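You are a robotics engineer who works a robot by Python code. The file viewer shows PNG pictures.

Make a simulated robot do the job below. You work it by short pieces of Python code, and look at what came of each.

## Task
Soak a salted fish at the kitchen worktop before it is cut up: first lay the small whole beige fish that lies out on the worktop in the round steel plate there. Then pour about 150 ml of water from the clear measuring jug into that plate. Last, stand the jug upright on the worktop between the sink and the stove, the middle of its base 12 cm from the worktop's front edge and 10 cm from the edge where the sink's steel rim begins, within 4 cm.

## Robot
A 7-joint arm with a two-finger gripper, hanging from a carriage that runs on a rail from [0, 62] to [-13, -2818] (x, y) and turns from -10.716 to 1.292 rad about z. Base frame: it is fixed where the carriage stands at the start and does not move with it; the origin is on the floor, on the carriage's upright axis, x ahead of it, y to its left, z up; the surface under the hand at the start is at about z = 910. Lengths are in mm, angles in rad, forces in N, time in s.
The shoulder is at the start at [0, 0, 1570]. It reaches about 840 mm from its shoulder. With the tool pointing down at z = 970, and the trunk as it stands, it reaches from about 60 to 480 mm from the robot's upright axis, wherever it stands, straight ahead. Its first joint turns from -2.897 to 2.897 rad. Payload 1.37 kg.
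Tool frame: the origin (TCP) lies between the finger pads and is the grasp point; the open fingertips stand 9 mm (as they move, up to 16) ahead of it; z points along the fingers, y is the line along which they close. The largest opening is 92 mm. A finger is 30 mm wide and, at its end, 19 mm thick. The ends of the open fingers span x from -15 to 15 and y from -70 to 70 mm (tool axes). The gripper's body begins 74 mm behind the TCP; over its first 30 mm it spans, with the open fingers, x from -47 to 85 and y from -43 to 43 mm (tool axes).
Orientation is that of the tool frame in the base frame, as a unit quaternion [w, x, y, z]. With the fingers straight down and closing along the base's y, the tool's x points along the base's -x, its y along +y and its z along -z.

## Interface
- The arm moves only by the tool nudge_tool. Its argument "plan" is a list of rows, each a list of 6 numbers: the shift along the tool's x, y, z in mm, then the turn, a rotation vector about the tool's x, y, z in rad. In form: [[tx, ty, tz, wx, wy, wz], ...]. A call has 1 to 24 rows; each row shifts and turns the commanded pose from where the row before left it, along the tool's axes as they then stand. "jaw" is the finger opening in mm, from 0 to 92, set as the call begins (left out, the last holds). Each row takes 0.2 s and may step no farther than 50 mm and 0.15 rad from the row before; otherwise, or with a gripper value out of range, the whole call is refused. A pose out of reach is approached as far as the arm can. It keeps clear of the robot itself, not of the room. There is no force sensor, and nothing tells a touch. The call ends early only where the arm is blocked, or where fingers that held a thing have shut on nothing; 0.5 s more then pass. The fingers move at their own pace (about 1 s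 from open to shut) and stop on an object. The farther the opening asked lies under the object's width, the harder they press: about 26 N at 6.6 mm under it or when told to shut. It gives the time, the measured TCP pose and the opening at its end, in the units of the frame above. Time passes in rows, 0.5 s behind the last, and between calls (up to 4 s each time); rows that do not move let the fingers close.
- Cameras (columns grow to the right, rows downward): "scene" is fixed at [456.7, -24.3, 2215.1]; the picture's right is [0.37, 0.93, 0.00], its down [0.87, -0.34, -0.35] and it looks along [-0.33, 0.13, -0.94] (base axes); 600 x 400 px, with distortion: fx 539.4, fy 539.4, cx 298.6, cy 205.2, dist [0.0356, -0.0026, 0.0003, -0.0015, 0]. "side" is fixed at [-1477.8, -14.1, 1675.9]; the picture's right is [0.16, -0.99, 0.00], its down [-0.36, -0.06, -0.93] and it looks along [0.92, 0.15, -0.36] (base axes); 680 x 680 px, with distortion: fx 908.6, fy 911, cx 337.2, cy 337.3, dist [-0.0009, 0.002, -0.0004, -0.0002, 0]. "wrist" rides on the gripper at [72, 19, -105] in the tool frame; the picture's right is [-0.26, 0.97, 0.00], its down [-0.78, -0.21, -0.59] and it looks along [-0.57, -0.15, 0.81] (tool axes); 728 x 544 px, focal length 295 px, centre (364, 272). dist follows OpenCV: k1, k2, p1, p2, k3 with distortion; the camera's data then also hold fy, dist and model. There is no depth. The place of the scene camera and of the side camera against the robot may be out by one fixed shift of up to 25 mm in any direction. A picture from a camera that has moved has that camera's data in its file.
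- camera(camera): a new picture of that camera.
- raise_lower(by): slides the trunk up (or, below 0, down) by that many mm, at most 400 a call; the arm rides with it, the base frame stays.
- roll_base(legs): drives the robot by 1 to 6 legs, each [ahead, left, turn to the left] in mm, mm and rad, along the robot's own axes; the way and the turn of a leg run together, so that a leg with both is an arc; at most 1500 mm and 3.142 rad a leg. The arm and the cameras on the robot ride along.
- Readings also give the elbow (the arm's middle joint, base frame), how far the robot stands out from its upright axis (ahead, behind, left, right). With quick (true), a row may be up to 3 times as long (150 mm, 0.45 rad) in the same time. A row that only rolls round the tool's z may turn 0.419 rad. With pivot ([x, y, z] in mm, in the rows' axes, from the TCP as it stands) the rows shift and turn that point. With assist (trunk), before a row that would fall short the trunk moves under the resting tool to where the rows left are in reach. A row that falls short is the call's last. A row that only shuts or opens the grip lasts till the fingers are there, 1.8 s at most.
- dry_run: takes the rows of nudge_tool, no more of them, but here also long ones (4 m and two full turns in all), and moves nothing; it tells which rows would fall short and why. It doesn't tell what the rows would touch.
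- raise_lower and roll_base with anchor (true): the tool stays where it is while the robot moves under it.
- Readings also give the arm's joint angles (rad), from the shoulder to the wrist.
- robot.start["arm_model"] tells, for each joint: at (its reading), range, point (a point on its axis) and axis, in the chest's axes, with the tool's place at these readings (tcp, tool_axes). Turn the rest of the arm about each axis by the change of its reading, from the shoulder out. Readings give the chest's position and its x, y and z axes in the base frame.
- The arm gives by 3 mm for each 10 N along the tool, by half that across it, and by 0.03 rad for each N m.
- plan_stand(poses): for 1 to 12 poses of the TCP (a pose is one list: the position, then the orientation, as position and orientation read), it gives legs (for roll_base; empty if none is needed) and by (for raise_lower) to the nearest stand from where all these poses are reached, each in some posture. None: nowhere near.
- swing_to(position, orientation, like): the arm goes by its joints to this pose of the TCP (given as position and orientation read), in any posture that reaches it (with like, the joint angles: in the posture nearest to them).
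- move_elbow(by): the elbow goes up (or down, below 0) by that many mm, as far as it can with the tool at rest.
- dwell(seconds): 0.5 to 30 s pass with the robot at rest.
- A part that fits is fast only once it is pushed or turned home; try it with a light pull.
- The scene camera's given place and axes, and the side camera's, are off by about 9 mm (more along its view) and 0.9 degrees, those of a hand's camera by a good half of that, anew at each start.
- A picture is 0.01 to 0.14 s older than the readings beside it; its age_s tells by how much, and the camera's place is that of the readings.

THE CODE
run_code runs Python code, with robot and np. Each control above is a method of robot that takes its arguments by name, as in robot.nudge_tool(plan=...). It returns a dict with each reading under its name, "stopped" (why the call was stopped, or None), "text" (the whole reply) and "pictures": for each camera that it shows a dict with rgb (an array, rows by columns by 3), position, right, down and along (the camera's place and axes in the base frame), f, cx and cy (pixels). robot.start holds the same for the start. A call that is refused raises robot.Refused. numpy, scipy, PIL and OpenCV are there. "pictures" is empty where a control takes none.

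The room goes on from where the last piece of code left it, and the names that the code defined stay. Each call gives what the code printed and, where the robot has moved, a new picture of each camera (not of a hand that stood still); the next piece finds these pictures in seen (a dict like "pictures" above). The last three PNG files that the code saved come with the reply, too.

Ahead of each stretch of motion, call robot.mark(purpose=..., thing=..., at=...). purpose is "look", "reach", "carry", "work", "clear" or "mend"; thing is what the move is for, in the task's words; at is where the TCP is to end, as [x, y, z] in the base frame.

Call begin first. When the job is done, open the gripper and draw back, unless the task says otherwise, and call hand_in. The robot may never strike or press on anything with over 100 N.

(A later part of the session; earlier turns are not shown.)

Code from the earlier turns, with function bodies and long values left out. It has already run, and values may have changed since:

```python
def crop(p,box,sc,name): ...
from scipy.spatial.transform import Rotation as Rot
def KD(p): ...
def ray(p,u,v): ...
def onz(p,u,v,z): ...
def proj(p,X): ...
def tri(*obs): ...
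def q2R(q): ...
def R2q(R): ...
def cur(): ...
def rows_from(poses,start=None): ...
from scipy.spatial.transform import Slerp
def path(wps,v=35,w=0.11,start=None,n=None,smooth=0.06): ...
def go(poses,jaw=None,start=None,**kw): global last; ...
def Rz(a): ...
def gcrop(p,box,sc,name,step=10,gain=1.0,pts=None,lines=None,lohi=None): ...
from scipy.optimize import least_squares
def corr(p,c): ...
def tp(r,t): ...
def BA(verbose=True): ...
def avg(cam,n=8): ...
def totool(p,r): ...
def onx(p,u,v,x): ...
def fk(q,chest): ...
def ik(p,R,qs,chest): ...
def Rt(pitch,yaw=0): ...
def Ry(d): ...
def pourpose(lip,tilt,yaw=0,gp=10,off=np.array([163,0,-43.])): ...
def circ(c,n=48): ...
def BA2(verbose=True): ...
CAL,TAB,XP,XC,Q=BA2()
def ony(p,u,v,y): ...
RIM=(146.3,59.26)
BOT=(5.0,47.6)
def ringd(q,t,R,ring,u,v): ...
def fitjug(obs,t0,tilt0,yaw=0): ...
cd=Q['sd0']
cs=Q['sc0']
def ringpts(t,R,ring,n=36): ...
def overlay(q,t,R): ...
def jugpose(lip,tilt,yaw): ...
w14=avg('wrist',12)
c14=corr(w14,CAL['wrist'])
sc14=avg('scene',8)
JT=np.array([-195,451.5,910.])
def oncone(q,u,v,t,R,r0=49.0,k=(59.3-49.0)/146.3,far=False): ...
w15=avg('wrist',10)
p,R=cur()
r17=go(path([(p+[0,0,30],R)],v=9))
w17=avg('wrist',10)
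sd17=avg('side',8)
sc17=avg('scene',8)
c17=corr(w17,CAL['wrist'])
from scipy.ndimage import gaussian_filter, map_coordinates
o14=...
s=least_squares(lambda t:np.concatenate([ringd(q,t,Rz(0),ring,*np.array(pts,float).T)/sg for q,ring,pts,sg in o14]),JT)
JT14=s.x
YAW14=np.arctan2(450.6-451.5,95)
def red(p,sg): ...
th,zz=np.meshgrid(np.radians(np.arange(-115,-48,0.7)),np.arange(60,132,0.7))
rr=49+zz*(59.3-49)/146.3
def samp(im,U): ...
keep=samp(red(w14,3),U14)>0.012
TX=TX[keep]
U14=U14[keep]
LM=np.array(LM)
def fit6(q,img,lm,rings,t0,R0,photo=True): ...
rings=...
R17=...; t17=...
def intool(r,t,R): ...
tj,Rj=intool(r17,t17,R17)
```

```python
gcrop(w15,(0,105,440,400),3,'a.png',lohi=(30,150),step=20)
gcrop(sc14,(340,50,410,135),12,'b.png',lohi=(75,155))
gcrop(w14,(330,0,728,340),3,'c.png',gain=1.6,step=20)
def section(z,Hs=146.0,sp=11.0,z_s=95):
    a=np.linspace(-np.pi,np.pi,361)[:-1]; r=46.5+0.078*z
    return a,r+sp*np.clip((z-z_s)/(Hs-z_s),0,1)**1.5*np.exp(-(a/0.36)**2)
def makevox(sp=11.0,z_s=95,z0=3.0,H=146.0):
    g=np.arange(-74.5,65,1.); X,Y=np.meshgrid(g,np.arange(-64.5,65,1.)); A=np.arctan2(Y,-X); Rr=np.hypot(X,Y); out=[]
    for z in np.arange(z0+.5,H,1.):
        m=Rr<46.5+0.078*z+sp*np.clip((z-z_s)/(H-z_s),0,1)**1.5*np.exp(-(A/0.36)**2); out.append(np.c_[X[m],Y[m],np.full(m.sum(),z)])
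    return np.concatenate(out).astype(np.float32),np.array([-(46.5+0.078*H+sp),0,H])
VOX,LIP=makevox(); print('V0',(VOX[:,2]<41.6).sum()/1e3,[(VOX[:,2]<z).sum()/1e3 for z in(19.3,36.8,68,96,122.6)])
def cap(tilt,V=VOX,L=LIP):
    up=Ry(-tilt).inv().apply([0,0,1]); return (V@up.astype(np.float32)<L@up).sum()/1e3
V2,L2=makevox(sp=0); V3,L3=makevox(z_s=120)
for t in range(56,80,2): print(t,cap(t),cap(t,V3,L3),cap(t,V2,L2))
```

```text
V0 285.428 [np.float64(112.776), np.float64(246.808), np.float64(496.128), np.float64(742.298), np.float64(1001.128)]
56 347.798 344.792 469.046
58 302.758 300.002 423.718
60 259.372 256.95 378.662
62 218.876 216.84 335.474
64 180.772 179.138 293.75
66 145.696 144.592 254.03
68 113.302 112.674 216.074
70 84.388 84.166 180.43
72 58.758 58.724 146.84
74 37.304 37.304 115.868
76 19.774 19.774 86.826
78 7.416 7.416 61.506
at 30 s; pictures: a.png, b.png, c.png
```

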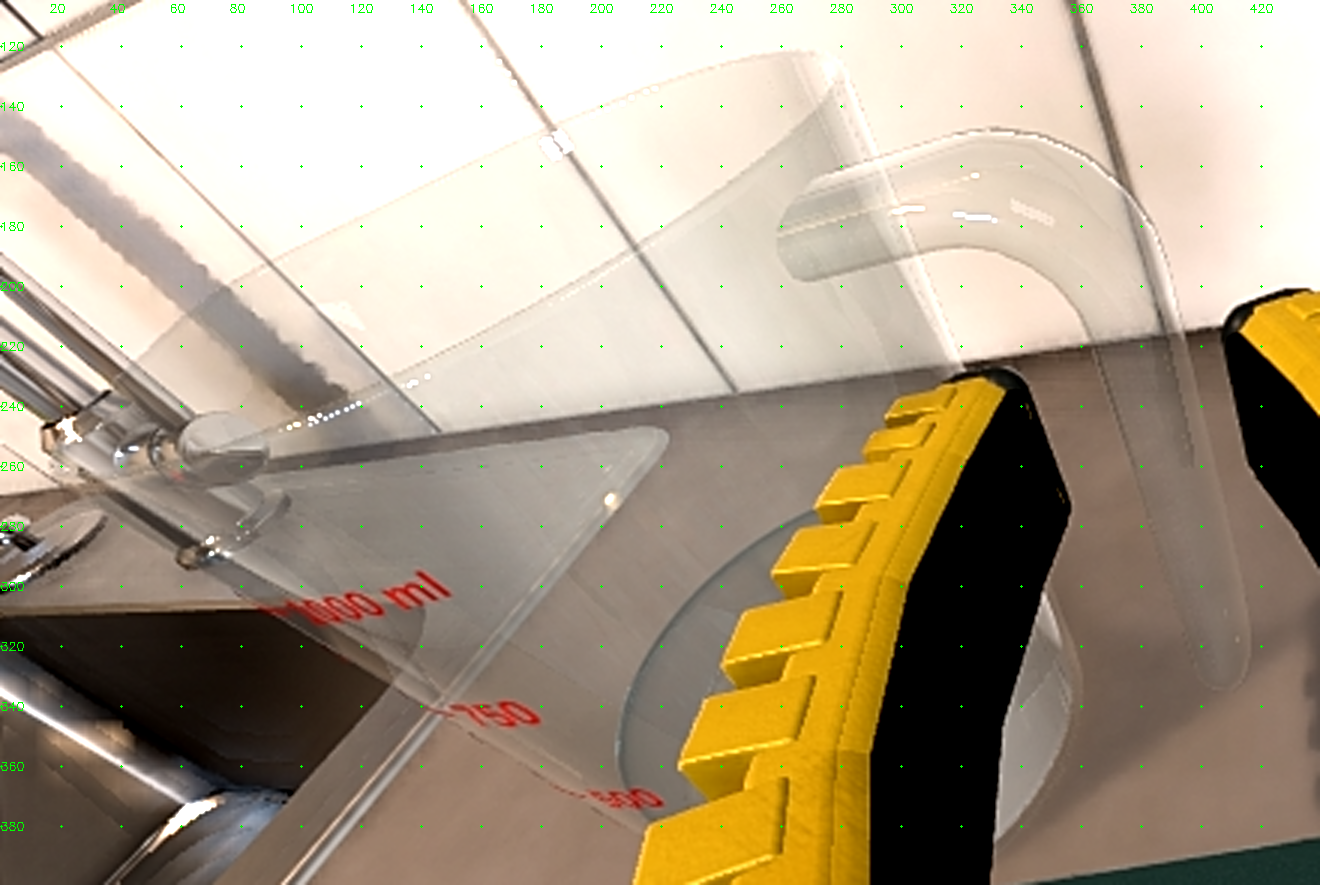

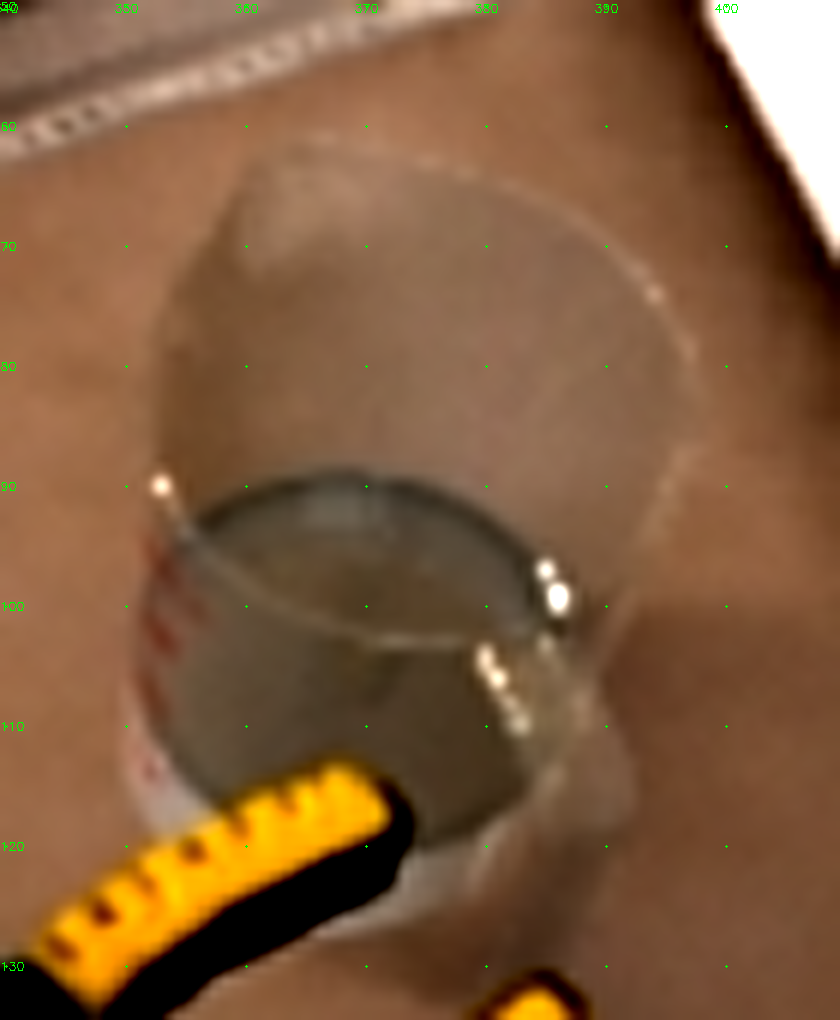

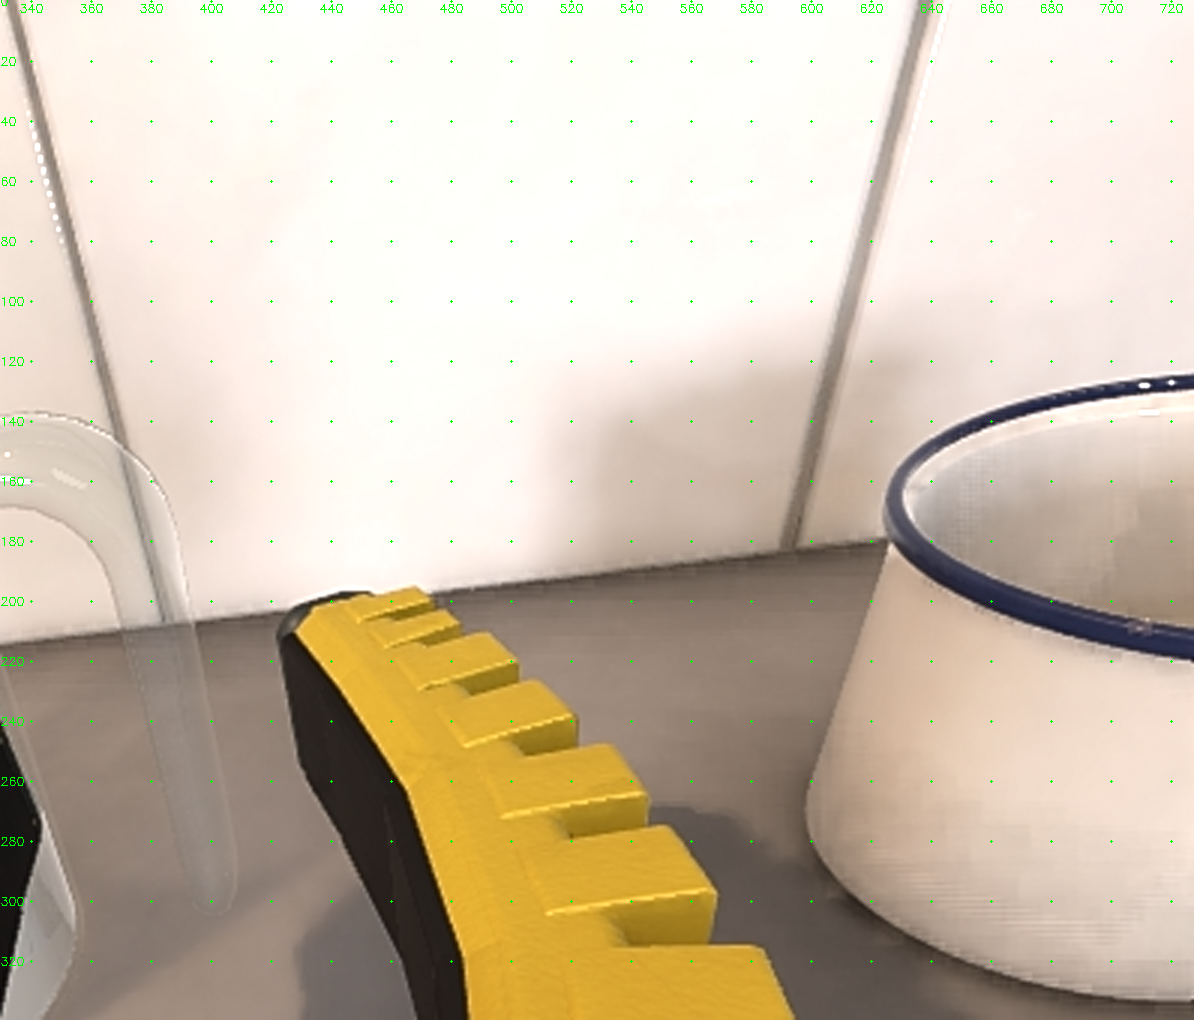

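```python
robot.mark(purpose='carry',thing='clear measuring jug',at=[170,212,1120])
last=r18=robot.roll_base(legs=[[-1.5,-260,0]]); print(last['text'])
```

```text
time: 31.7
position: [-101.2, 180.7, 1034.5]
orientation: [-0.545, 0.456, 0.578, 0.402]
grip_width: 0.0
joint angles: [-1.737, -0.585, 0.574, 1.492, 1.613, -0.094, 1.553]
elbow: [7.4, -311.5, 1172.2]
trunk travel left (down, up): [-499.0, 161.0]
robot x, y, heading: [-6.2, -260.3, -0.004]
stands out: [290.0, 125.0, 461.0, 160.0]
chest position: [-1.1, -260.2, 1460.1]
chest axes: [[1.0, 0.0032, 0.0001], [-0.0032, 1.0, -0.0002], [-0.0001, 0.0002, 1.0]]
at 32 s; pictures: scene, wrist, side
```

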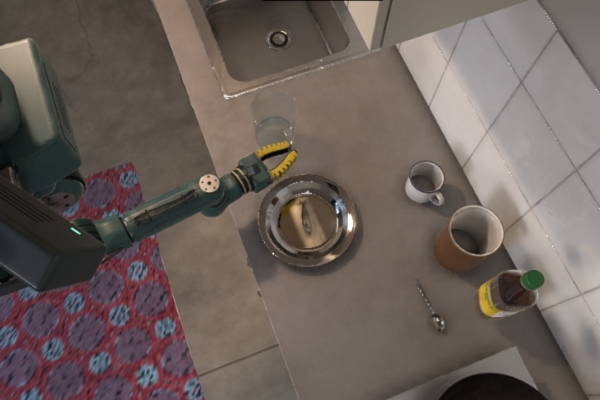

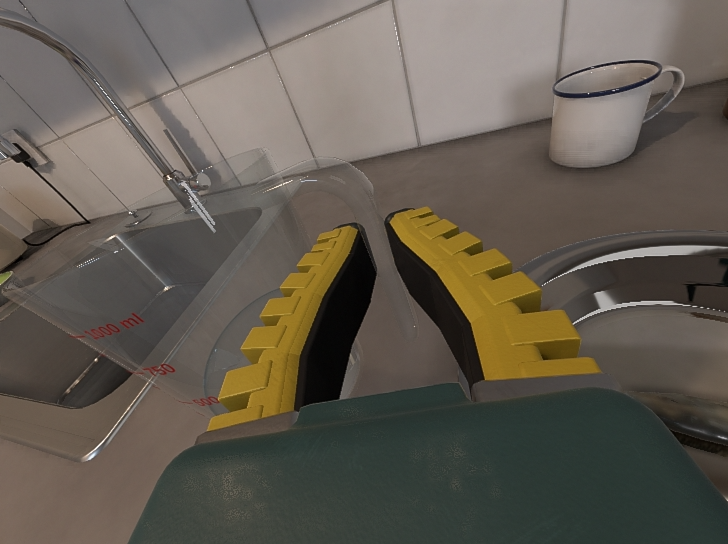

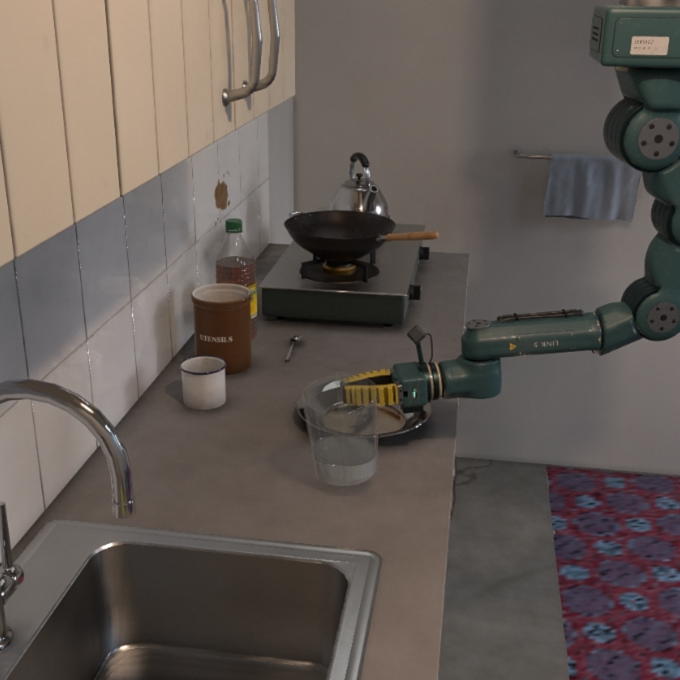

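```python
P18=seen
w18=avg('wrist',10); sd18=avg('side',8); sc18=avg('scene',10); c18=corr(w18,CAL['wrist'])
def fromtool(r,tj,Rj):
    Rt_=q2R(r['orientation']); return Rt_.apply(tj)+r['position'],Rt_*Rj
gcrop(w18,(0,130,440,470),3,'a.png',lohi=(30,150),step=20)
gcrop(sc18,(205,60,370,275),6,'b.png',lohi=(20,170))
gcrop(sd18,(285,365,400,495),8,'c.png',lohi=(40,150))
t0,R0=fromtool(r18,tj,Rj)
t18,R18=fit6(c18,w18,{0:(132,313),1:(83,336),3:(167,369.5),4:(192,403)},[(c18,RIM,[(267,149.5)],1)],t0,R0)
print('sink scene',[onz(cs,u,v,910) for u,v in[(232,98.5),(260,89.5),(310,73),(360,56.5)]],'edge',[onz(cs,u,v,910) for u,v in[(164,30),(186,90),(208,150)]])
print('sink wrist',[onz(c18,u,v,910) for u,v in[(97,455),(130,404),(200,303)]])
```

```text
wrist noise 3.9124734 None
side noise 0.71647215 None
scene noise 0.7623601 None
t [-188.437  172.673  934.765] yaw,tilt,roll [ 7.964  3.72  -4.53 ] cost 26.514229523494926 sd [1.023 0.431 0.832 0.518 1.03  0.899]
sink scene [array([-374.505,  112.826,  910.   ]), array([-374.108,  196.342,  910.   ]), array([-374.514,  349.108,  910.   ]), array([-374.654,  505.803,  910.   ])] edge [array([-666.418,    1.278,  910.   ]), array([-446.901,    0.641,  910.   ]), array([-245.05 ,    0.281,  910.   ])]
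sink wrist [array([-376.602,  100.222,  910.   ]), array([-383.817,  143.249,  910.   ]), array([-396.711,  270.788,  910.   ])]
at 32 s; pictures: a.png, b.png, c.png
```

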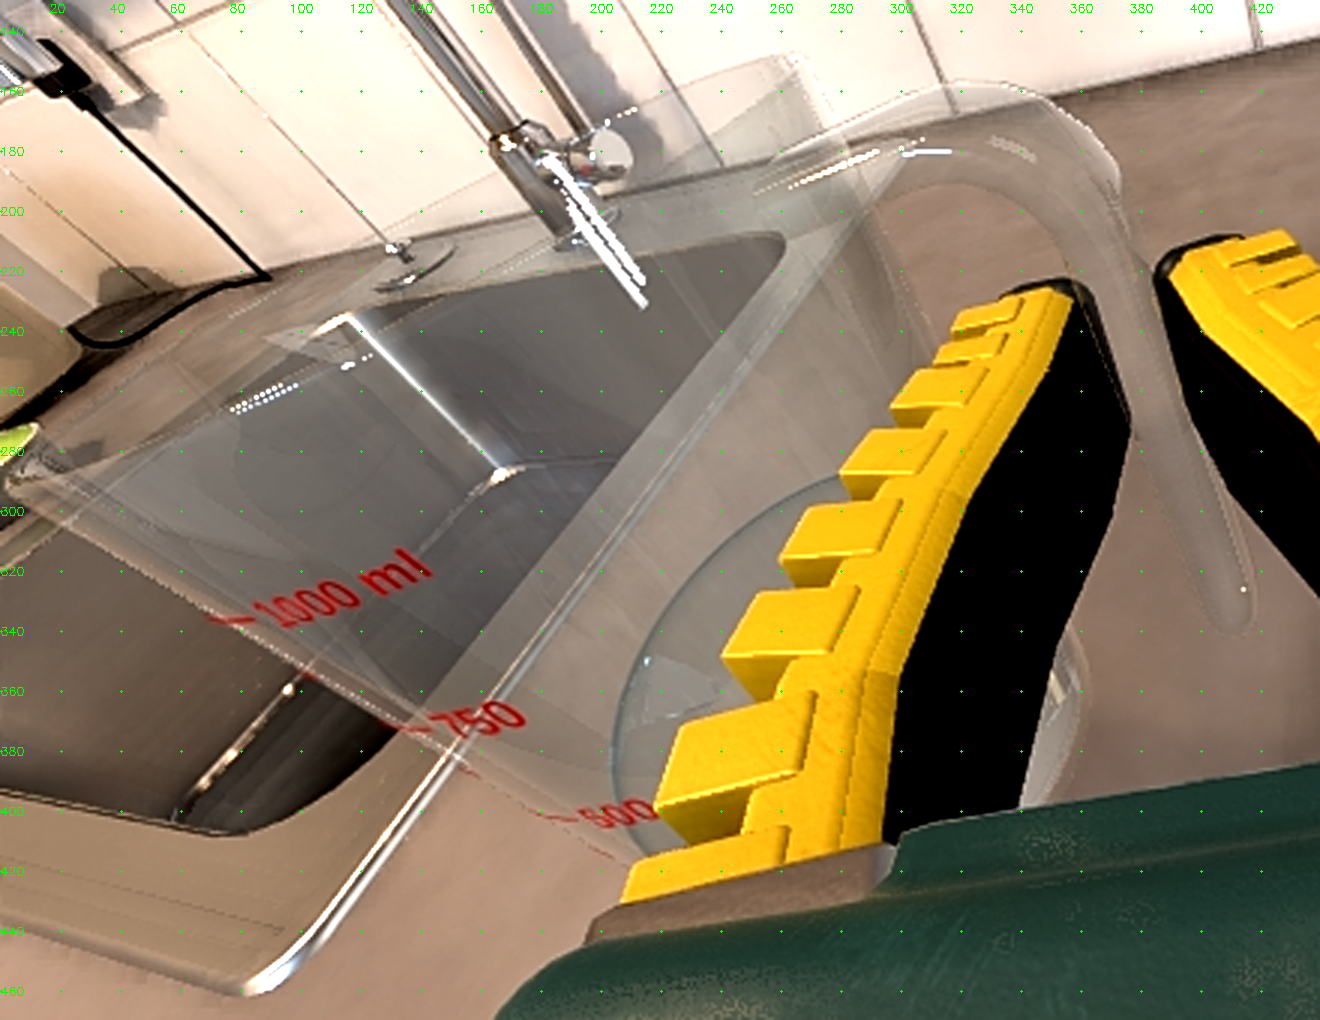

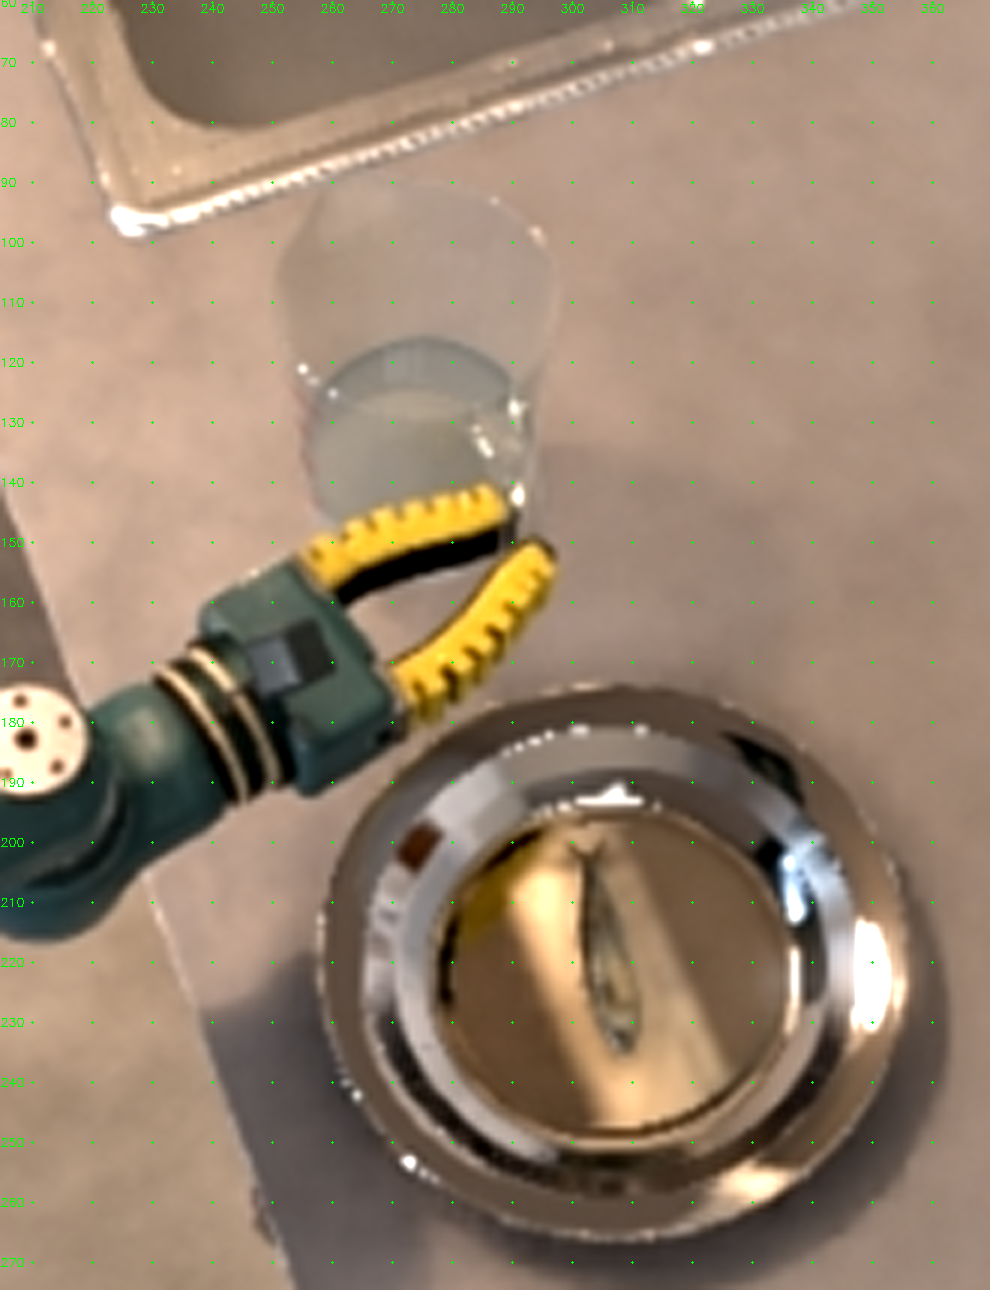

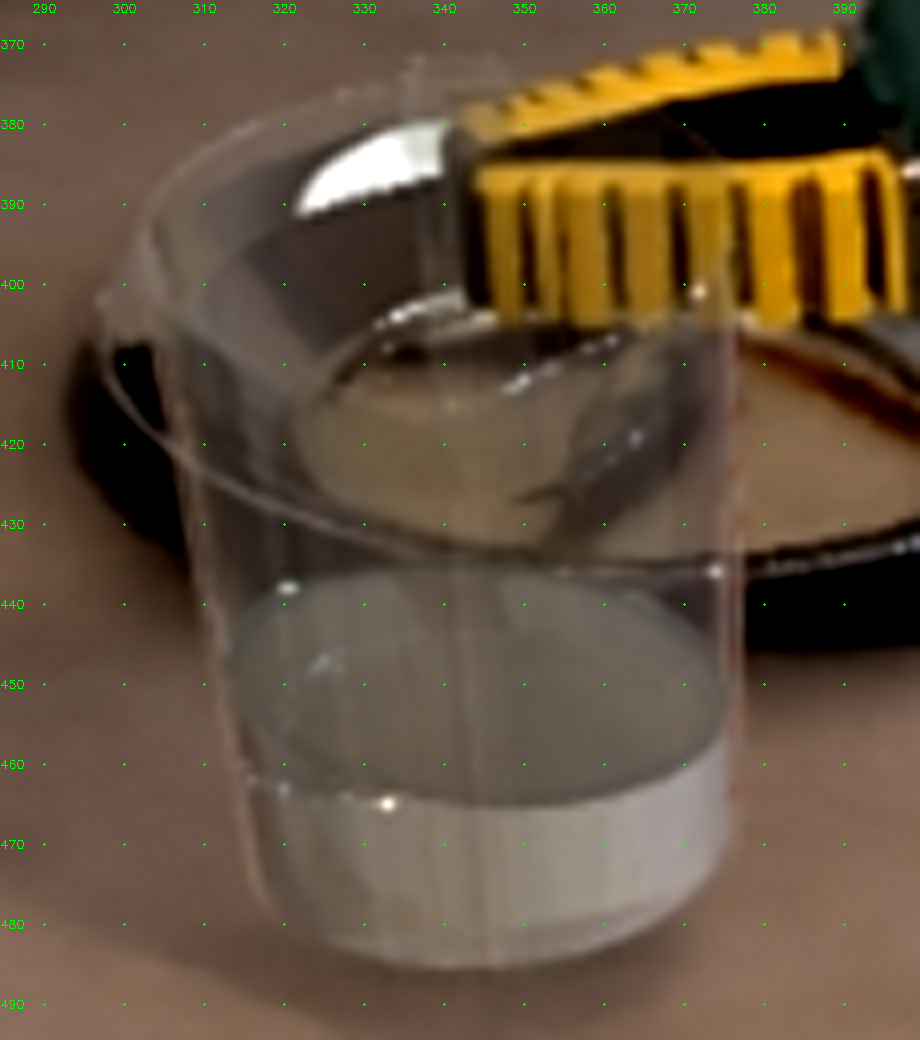

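```python
tj,Rj=intool(r18,t18,R18); LIPJ=np.array([-69.5,0,146.])
def toolfor(lip,tilt,yaw,roll=0):
    RJ=Rz(np.radians(yaw))*Ry(-tilt)*Rot.from_euler('x',np.radians(roll)); t=np.array(lip)-RJ.apply(LIPJ); RT=RJ*Rj.inv()
    return t-RT.apply(tj),RT
def jugof(p,R): return R.apply(tj)+p,R*Rj
def mj(n):
    s=np.arange(1,n+1)/n; return (1-np.cos(np.pi*s))/2
PC=np.array([43.8,174.3])
def report(pl):
    q=np.array(last['joint angles']); ch=np.array(last['chest position'])
    for p,R in pl:
        q,e=ik(p,R,q,ch); t,RJ=jugof(p,R); B=ringpts(t,RJ,(0,49)); m=np.linalg.norm(B[:,:2]-PC,axis=1)<135
        print(p,q,round(e,1),'lip',RJ.apply(LIPJ)+t,'tilt',round(np.degrees(np.arccos(RJ.apply([0,0,1])[2])),1),'low',round(B[:,2].min()),round(B[m,2].min()) if m.any() else '')
p0,R0=cur(); p1,R1=toolfor([50,200,1036],50,9)
sl=Slerp([0,1],Rot.concatenate([R0,R1]))
pl=[(p0+(p1-p0)*np.array([u,u,1-(1-u)**2.2]),sl(u)) for u in mj(18)]
report(pl); print(robot.dry_run(plan=rows_from(pl))['text'])
```

```text
[ -98.947  180.933 1036.042] [-1.734 -0.593  0.595  1.482  1.6   -0.103  1.559] 0.0 lip [-266.058  173.282 1076.024] tilt 6.1 low 931 
[ -92.256  181.624 1040.536] [-1.715 -0.625  0.649  1.463  1.562 -0.122  1.577] 0.0 lip [-260.042  173.604 1077.509] tilt 6.7 low 933 
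[ -81.331  182.753 1047.61 ] [-1.683 -0.666  0.716  1.445  1.505 -0.154  1.602] 0.0 lip [-250.101  174.157 1079.641] tilt 8.0 low 936 
[ -66.504  184.285 1056.688] [-1.636 -0.705  0.777  1.438  1.439 -0.201  1.625] 0.0 lip [-236.378  174.961 1081.964] tilt 10.0 low 941 
[ -48.224  186.174 1067.059] [-1.574 -0.731  0.817  1.446  1.375 -0.265  1.638] 0.0 lip [-219.091  176.037 1083.946] tilt 12.5 low 945 963
[ -27.049  188.362 1077.957] [-1.498 -0.739  0.838  1.466  1.323 -0.345  1.632] 0.0 lip [-198.549  177.404 1085.07 ] tilt 15.7 low 950 967
[  -3.62   190.783 1088.644] [-1.412 -0.731  0.843  1.489  1.289 -0.437  1.605] 0.0 lip [-175.178  179.07  1084.908] tilt 19.2 low 953 961
[  21.35   193.364 1098.484] [-1.321 -0.707  0.842  1.504  1.27  -0.534  1.561] 0.0 lip [-149.522  181.028 1083.194] tilt 23.0 low 957 957
[  47.103  196.025 1107.   ] [-1.231 -0.67   0.835  1.509  1.263 -0.629  1.507] 0.0 lip [-122.259  183.246 1079.861] tilt 26.9 low 959 959
[  72.855  198.686 1113.912] [-1.147 -0.622  0.826  1.502  1.265 -0.716  1.446] 0.0 lip [ -94.188  185.668 1075.049] tilt 30.9 low 960 960
[  97.825  201.266 1119.138] [-1.072 -0.567  0.813  1.484  1.271 -0.793  1.382] 0.0 lip [ -66.209  188.212 1069.082] tilt 34.8 low 961 961
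[ 121.254  203.687 1122.779] [-1.007 -0.508  0.798  1.459  1.281 -0.857  1.317] 0.0 lip [ -39.288  190.776 1062.425] tilt 38.4 low 961 961
[ 142.43   205.875 1125.074] [-0.954 -0.449  0.78   1.429  1.292 -0.91   1.256] 0.0 lip [ -14.412  193.239 1055.617] tilt 41.7 low 960 960
[ 160.709  207.764 1126.343] [-0.911 -0.395  0.763  1.399  1.303 -0.951  1.2  ] 0.0 lip [   7.468  195.476 1049.21 ] tilt 44.6 low 960 960
[ 175.536  209.296 1126.926] [-0.879 -0.349  0.746  1.371  1.312 -0.981  1.153] 0.0 lip [  25.486  197.365 1043.705] tilt 46.9 low 959 959
[ 186.462  210.425 1127.127] [-0.856 -0.314  0.733  1.35   1.32  -1.002  1.117] 0.0 lip [  38.914  198.799 1039.504] tilt 48.6 low 958 958
[ 193.152  211.116 1127.167] [-0.842 -0.291  0.724  1.336  1.324 -1.014  1.094] 0.0 lip [  47.199  199.695 1036.886] tilt 49.6 low 958 958
[ 195.405  211.349 1127.169] [-0.838 -0.284  0.721  1.331  1.326 -1.018  1.087] 0.0 lip [  50.  200. 1036.] tilt 50.0 low 958 
every row is in reach
at 32 s; pictures: scene, wrist, side
```

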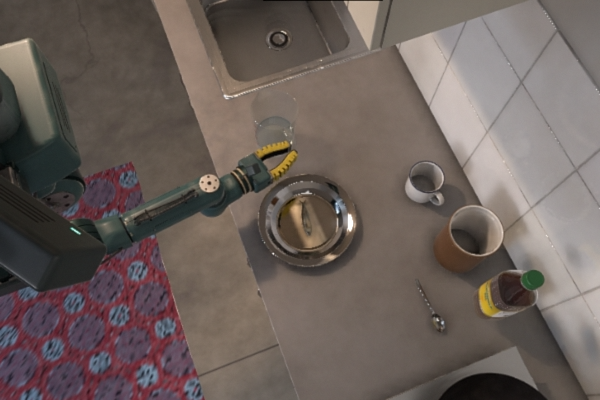

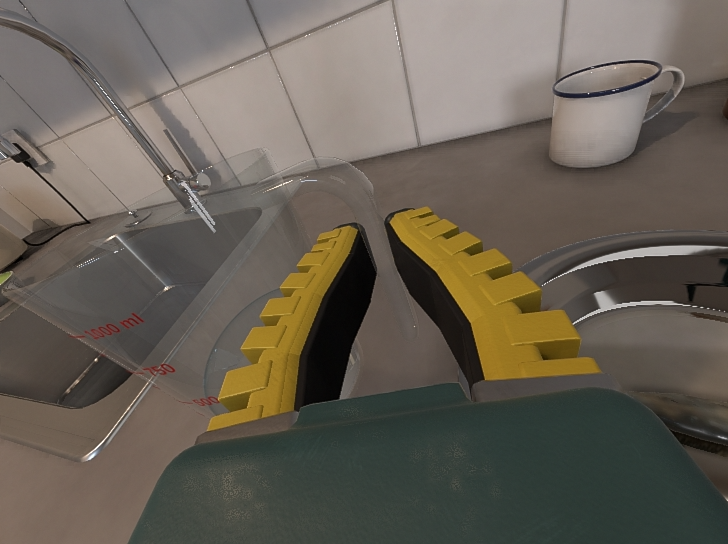

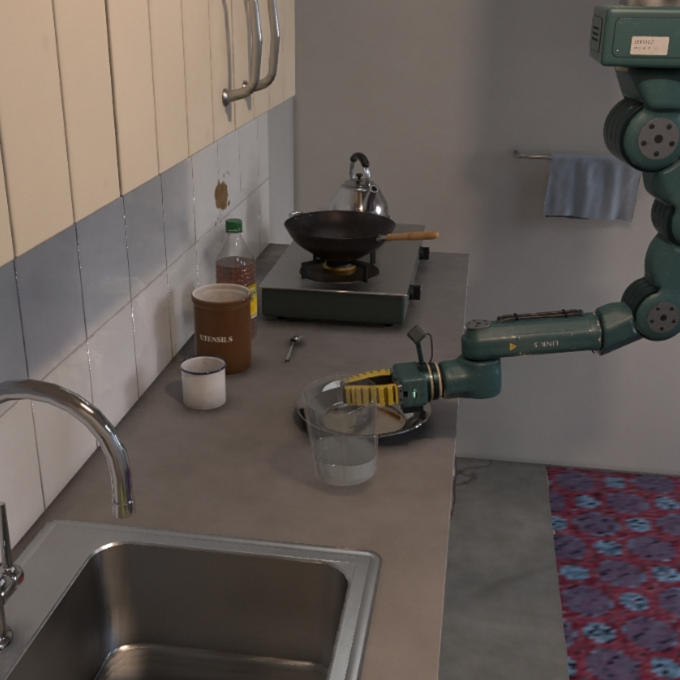

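```python
pl=[(p0+(p1-p0)*np.array([u,u,1-(1-u)**3.2]),sl(u)) for u in mj(18)]
robot.mark(purpose='carry',thing='clear measuring jug',at=p1.tolist())
r19=go(pl)
```

```text
time: 36.3
position: [195.9, 211.3, 1127.6]
orientation: [-0.33, 0.202, 0.715, 0.582]
grip_width: 0.0
joint angles: [-0.833, -0.311, 0.773, 1.295, 1.325, -1.014, 1.08]
elbow: [34.9, -218.4, 1187.5]
joints allow a turn about the tool's z of: [2.094, -4.189]
trunk travel left (down, up): [-499.0, 161.0]
robot x, y, heading: [1.1, -254.4, 0.004]
stands out: [301.0, 112.0, 490.0, 116.0]
chest position: [-1.5, -259.0, 1460.0]
chest axes: [[1.0, 0.0032, 0.0], [-0.0032, 1.0, -0.0001], [0.0, 0.0002, 1.0]]
at 36 s; pictures: scene, wrist, side
```

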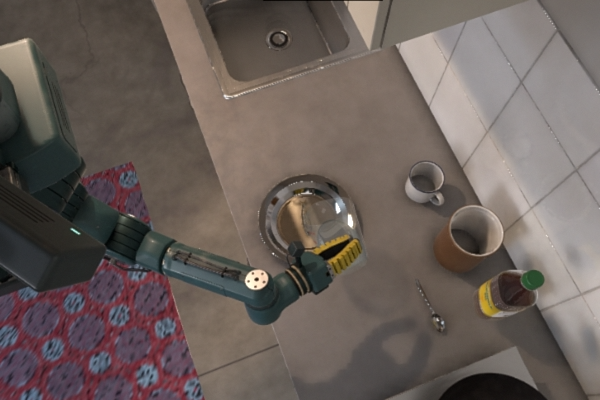

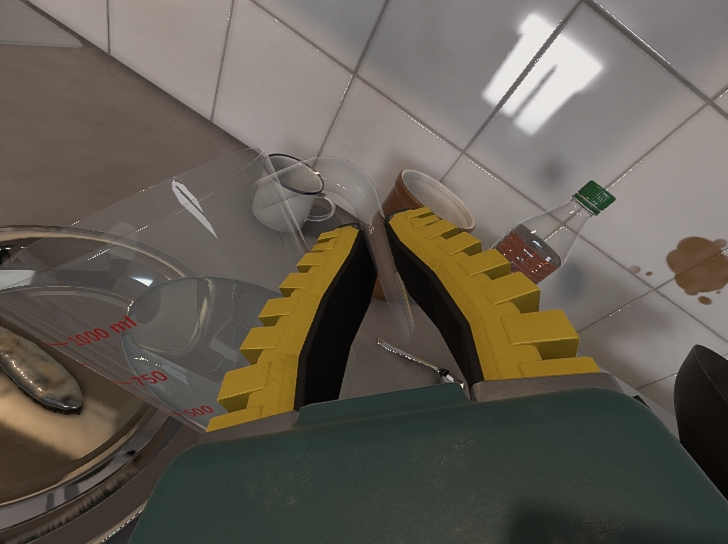

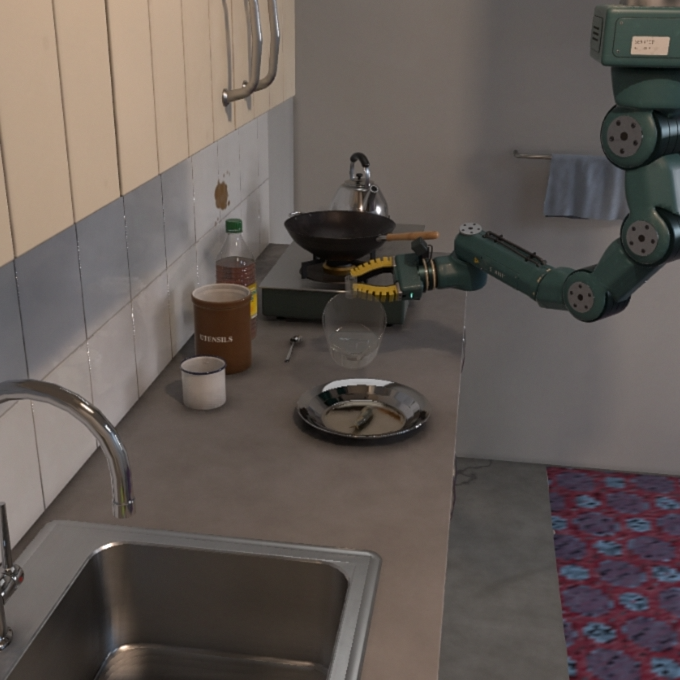

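```python
P19=seen
w19=avg('wrist',10); sd19=avg('side',8); sc19=avg('scene',10); c19=corr(w19,CAL['wrist'])
t0,R0=fromtool(r19,tj,Rj)
t19,R19=fit6(c19,w19,{0:(127,316),1:(66,344),3:(160,376),4:(183,412)},[(c19,RIM,[(262,149)],1)],t0,R0)
def rin(z,A,sp=11.,z_s=95): return 46.5+0.078*z+sp*np.clip((z-z_s)/(146-z_s),0,1)**1.5*np.exp(-(A/0.36)**2)
def level(R,V,vox=None):
    vox=VOX if vox is None else vox
    up=R.inv().apply([0,0,1]).astype(np.float32); h=vox@up; k=int(V*1000); return float(np.partition(h,k)[k])
def waterline(t,R,V,sp=11.):
    h=level(R,V); up=R.inv().apply([0,0,1]); out=[]
    z=np.linspace(3,146,600)
    for A in np.linspace(-np.pi,np.pi,121):
        r=rin(z,A,sp); X=np.c_[-r*np.cos(A),r*np.sin(A),z]; d=X@up-h; i=np.where(np.diff(np.sign(d))!=0)[0]
        if len(i): out.append(X[i[0]])
    for y in np.arange(-45,46,5.):
        x=(h-3*up[2]-y*up[1])/up[0]
        if np.hypot(x,y)<46.7: out.append([x,y,3])
    return R.apply(np.array(out))+t
print('lip',R19.apply(LIPJ)+t19,'level',level(R19,285)+t19[2])
W=waterline(t19,R19,285)
gcrop(w19,(0,130,440,470),3,'a.png',lohi=(20,150),step=20,pts=np.r_[proj(c19,W),overlay(c19,t19,R19)[:37]])
gcrop(sd19,(305,275,405,380),10,'b.png',lohi=(35,120))
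gcrop(sd19,(305,275,405,380),10,'c.png',lohi=(35,120),pts=np.r_[proj(cd,W),overlay(cd,t19,R19)[:74]])
```

```text
wrist noise 5.755965 None
side noise 0.71696186 None
scene noise 0.7631764 None
t [198.671 215.917 993.069] yaw,tilt,roll [17.075 47.455 -6.645] cost 49.329418120990084 sd [0.86  0.363 0.737 0.554 0.804 0.786]
lip [  46.655  186.896 1039.922] level 1019.3336215084082
at 37 s; pictures: a.png, b.png, c.png
```

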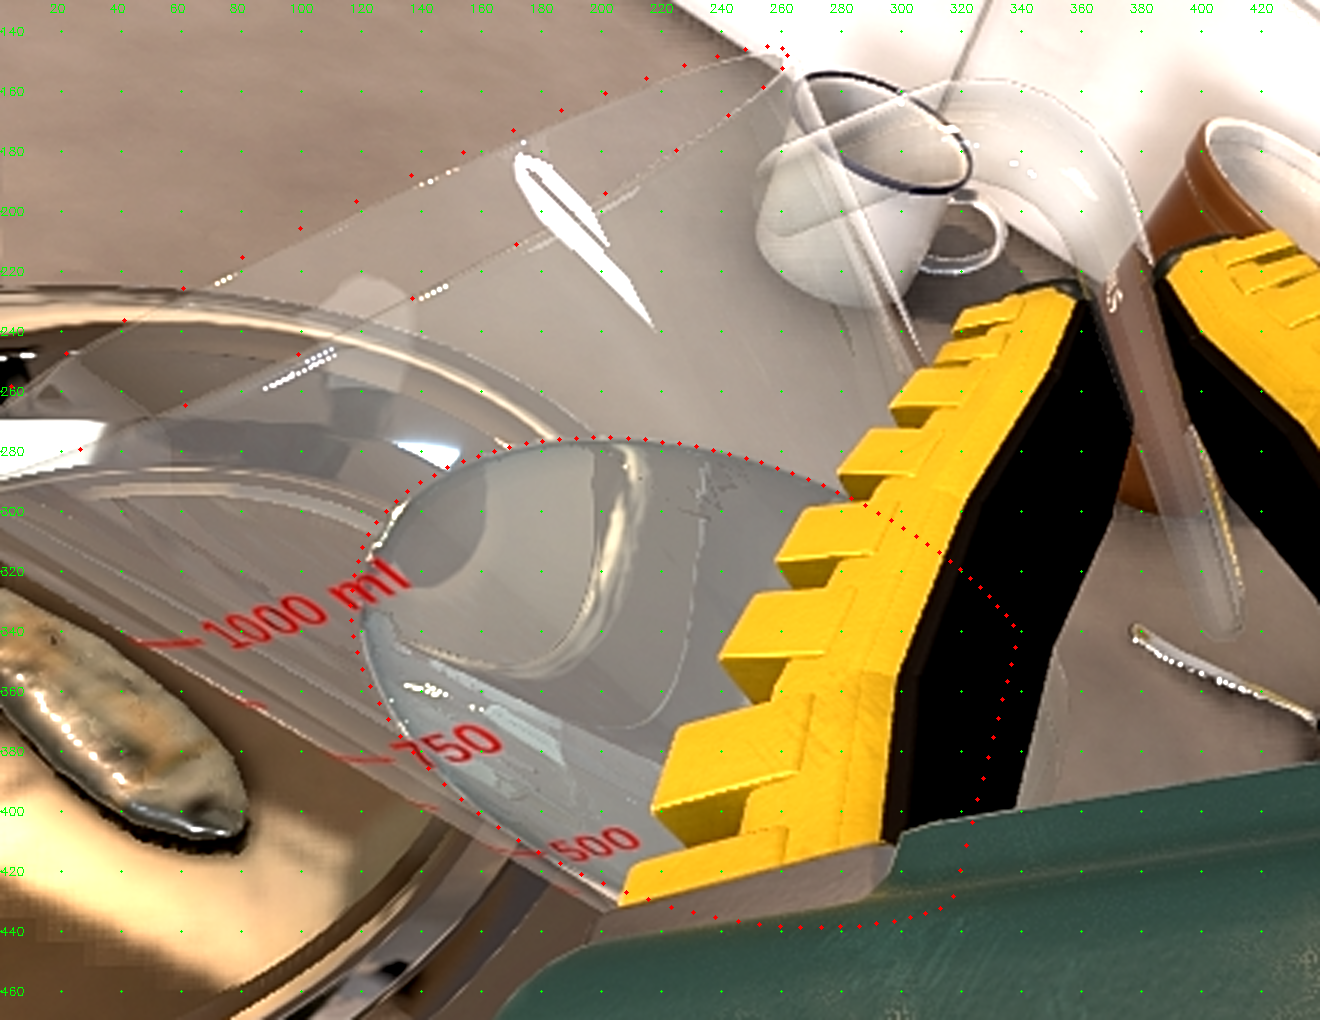

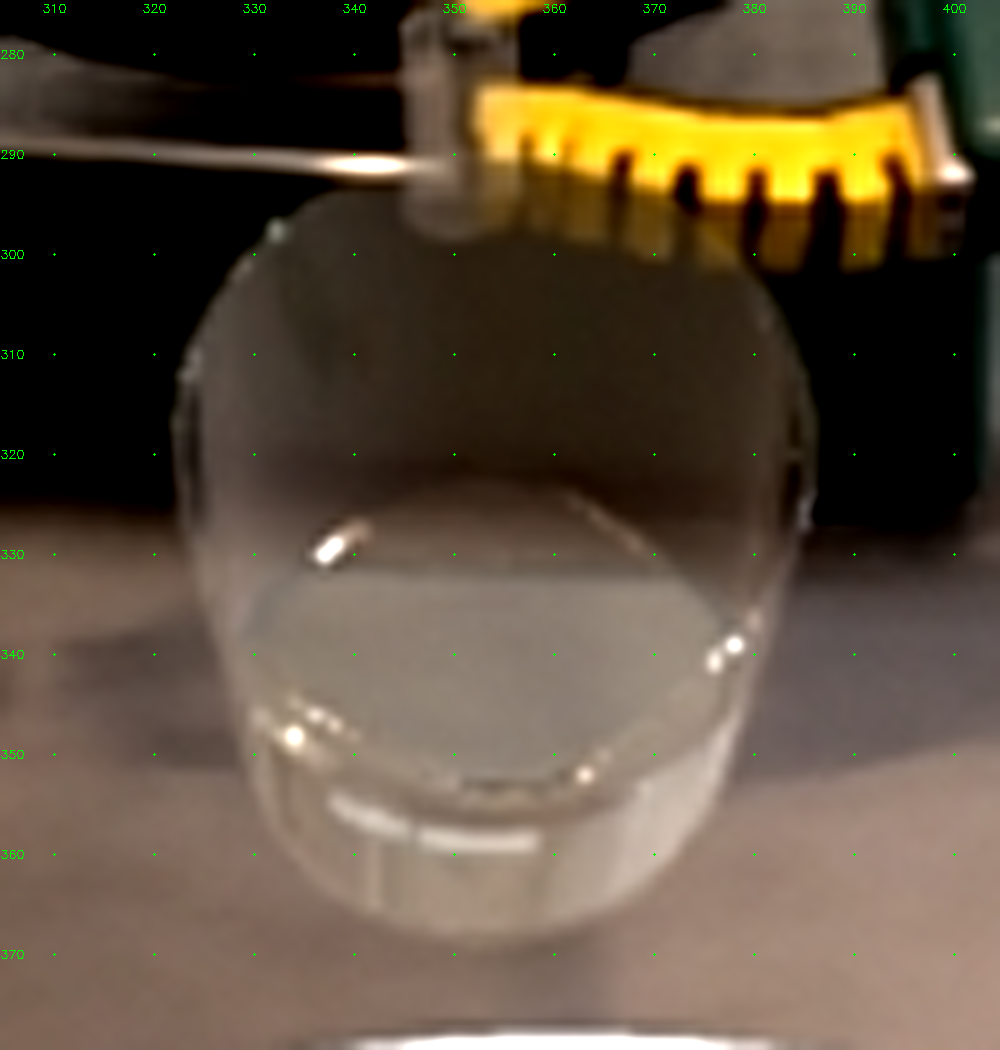

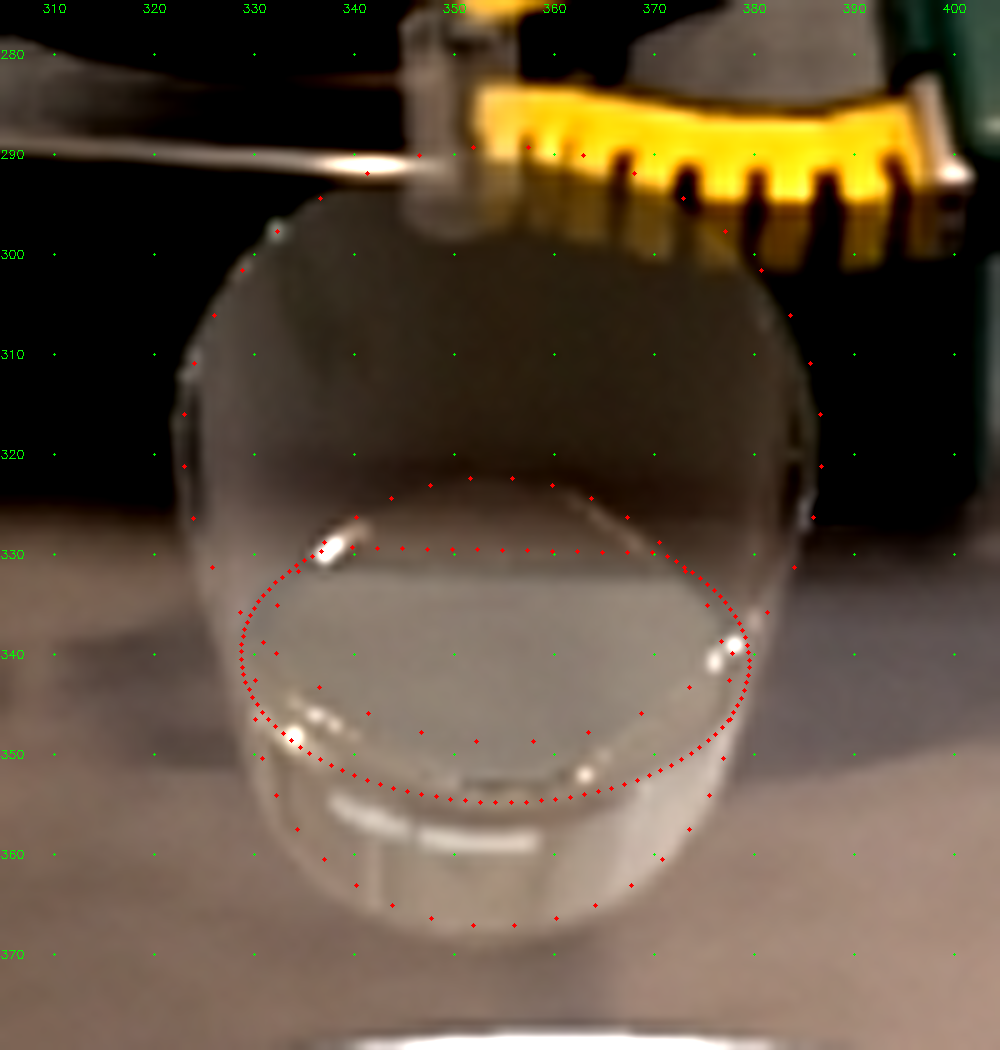

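```python
rings=[(c19,RIM,[(262,149),(250,147.3),(173,176.5),(146,188.5),(75,222),(20,251),(205,196),(144,227.5),(100,253.5),(240,171)],1),
(cd,RIM,[(321.8,318),(386.3,320),(332,297.3),(323.2,311),(385.3,327)],.7),(cd,BOT,[(354,368.6),(340,365.3),(368,364.3),(354,322.5),(365,325.5)],.7)]
t19,R19=fit6(c19,w19,None,rings,t19,R19)
print('lip',R19.apply(LIPJ)+t19,'y axis',R19.apply([0,1,0]))
def inner_hit(q,u,v,t,R,far):
    return oncone(q,u,v,t,R,r0=46.5,k=0.078,far=far)
def volat(R,h):
    up=R.inv().apply([0,0,1]).astype(np.float32); return (VOX@up<h).sum()/1e3
up=R19.inv().apply([0,0,1])
for uv in[(140,291),(160,281),(180,276.5),(200,275.3),(230,278),(260,285.7),(280,293.7)]:
    X=inner_hit(c19,*uv,t19,R19,True); print(uv,X,round(X@up,2),volat(R19,X@up))
def basehit(q,u,v,t,R,z=3):
    o,d=ray(q,u,v); o=R.inv().apply(o-t); d=R.inv().apply(d); return o+d*(z-o[2])/d[2]
for z in(3,5):
    X=basehit(cd,354,332.3,t19,R19,z); print(X,X@up,volat(R19,X@up))
tj,Rj=intool(r19,t19,R19); print(tj,Rj.as_matrix())
gcrop(sc19,(250,165,380,285),8,'a.png',lohi=(20,170),pts=proj(cs,[R19.apply(LIPJ)+t19]))
```

```text
t [199.033 215.756 991.607] yaw,tilt,roll [16.776 47.612 -6.913] cost 57.04060374998216 sd [0.385 0.353 0.436 0.507 0.309 0.518]
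lip [  46.606  188.159 1037.984] y axis [-0.201  0.976 -0.081]
(140, 291) [-53.12   11.006  99.333] 26.35 287.344
(160, 281) [-49.088  22.582  96.577] 26.55 289.436
(180, 276.5) [-43.449  31.455  91.542] 26.62 290.245
(200, 275.3) [-36.556  38.543  84.887] 26.68 290.931
(230, 278) [-24.102  46.247  72.45 ] 26.93 293.661
(260, 285.7) [-9.412 50.09  57.262] 27.31 297.741
(280, 293.7) [ 1.503 50.048 45.777] 27.69 301.923
[27.918 -2.813  3.   ] 22.856118644207797 250.74
[27.177 -2.736  5.   ] 23.64079824495986 258.763
[-98.803 -91.902  17.765] [[ 0.052 -0.009  0.999]
 [ 0.998  0.043 -0.051]
 [-0.042  0.999  0.011]]
at 37 s; pictures: a.png
```

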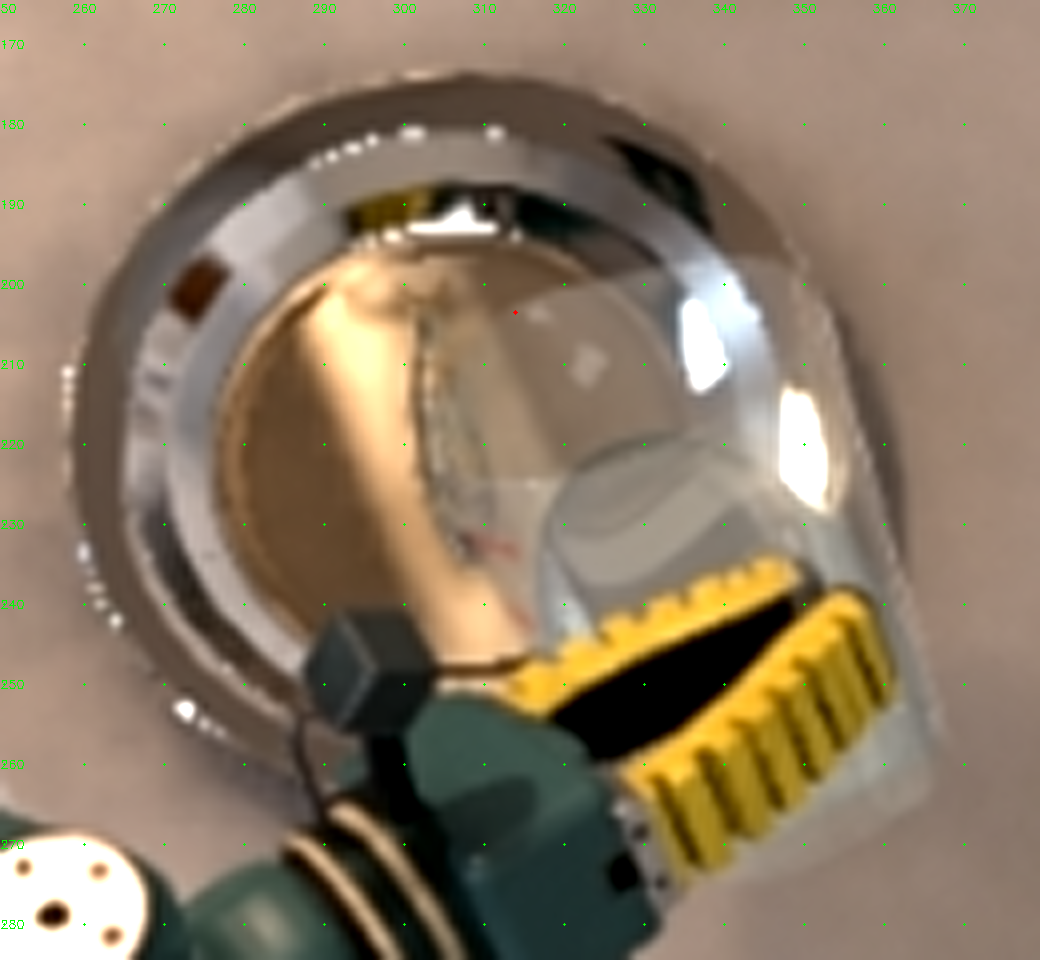

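```python
def lipz(t): return 953+146*np.cos(np.radians(t))-21*np.sin(np.radians(t))
lip0=R19.apply(LIPJ)+t19
tl=np.r_[48.5,50.2,52.1,53.9,55.4,56.6,57.6,np.linspace(58.4,65,10)]
pl=[]
for t in tl:
    u=min(1,(t-47.6)/10); u=u*u*(3-2*u)
    lip=np.array([lip0[0]+(50-lip0[0])*u,lip0[1]+(198-lip0[1])*u,lipz(t)+(1-u)*(lip0[2]-lipz(47.6))])
    pl.append(toolfor(lip,t,16.8-3.3*u,-6.9+2.9*u))
report(pl[::2])
robot.mark(purpose='work',thing='pour water from the jug into the plate',at=pl[-1][0].tolist())
r20=go(pl)
```

```text
[ 194.652  211.06  1127.915] [-0.839 -0.317  0.775  1.303  1.324 -1.01   1.07 ] 0.0 lip [  46.684  188.384 1036.011] tilt 48.9 low 955 955
[ 190.701  211.05  1128.065] [-0.849 -0.33   0.763  1.325  1.337 -0.982  0.999] 0.0 lip [  48.049  192.344 1027.289] tilt 52.3 low 954 
[ 186.881  211.536 1127.434] [-0.859 -0.34   0.748  1.341  1.352 -0.954  0.929] 0.0 lip [  49.579  196.781 1018.873] tilt 55.5 low 953 
[ 183.274  211.113 1127.172] [-0.868 -0.35   0.743  1.356  1.354 -0.94   0.889] 0.0 lip [  50.   198.  1013.5] tilt 57.7 low 953 
[ 180.27   210.392 1127.059] [-0.874 -0.36   0.742  1.368  1.351 -0.932  0.865] 0.0 lip [  50.     198.    1009.878] tilt 59.2 low 953 
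[ 177.312  209.682 1126.835] [-0.881 -0.369  0.74   1.379  1.349 -0.924  0.841] 0.0 lip [  50.     198.    1006.376] tilt 60.7 low 953 
[ 174.274  208.952 1126.497] [-0.887 -0.379  0.738  1.39   1.348 -0.916  0.817] 0.0 lip [  50.     198.    1002.839] tilt 62.1 low 953 
[ 171.157  208.204 1126.045] [-0.894 -0.388  0.735  1.402  1.346 -0.908  0.792] 0.0 lip [ 50.   198.   999.27] tilt 63.6 low 953 
[ 167.964  207.437 1125.48 ] [-0.901 -0.397  0.732  1.412  1.345 -0.899  0.767] 0.0 lip [ 50.   198.   995.67] tilt 65.1 low 953 
time: 40.2
position: [167.3, 205.9, 1124.5]
orientation: [-0.231, 0.105, 0.721, 0.645]
grip_width: 0.0
joint angles: [-0.897, -0.394, 0.728, 1.41, 1.351, -0.897, 0.759]
elbow: [13.4, -238.6, 1179.7]
joints allow a turn about the tool's z of: [2.443, -3.84]
trunk travel left (down, up): [-499.0, 161.0]
robot x, y, heading: [1.1, -254.4, 0.004]
stands out: [290.0, 115.0, 486.0, 127.0]
chest position: [-1.6, -259.0, 1460.0]
chest axes: [[1.0, 0.0032, -0.0001], [-0.0032, 1.0, -0.0002], [0.0001, 0.0002, 1.0]]
at 40 s; pictures: scene, wrist, side
```

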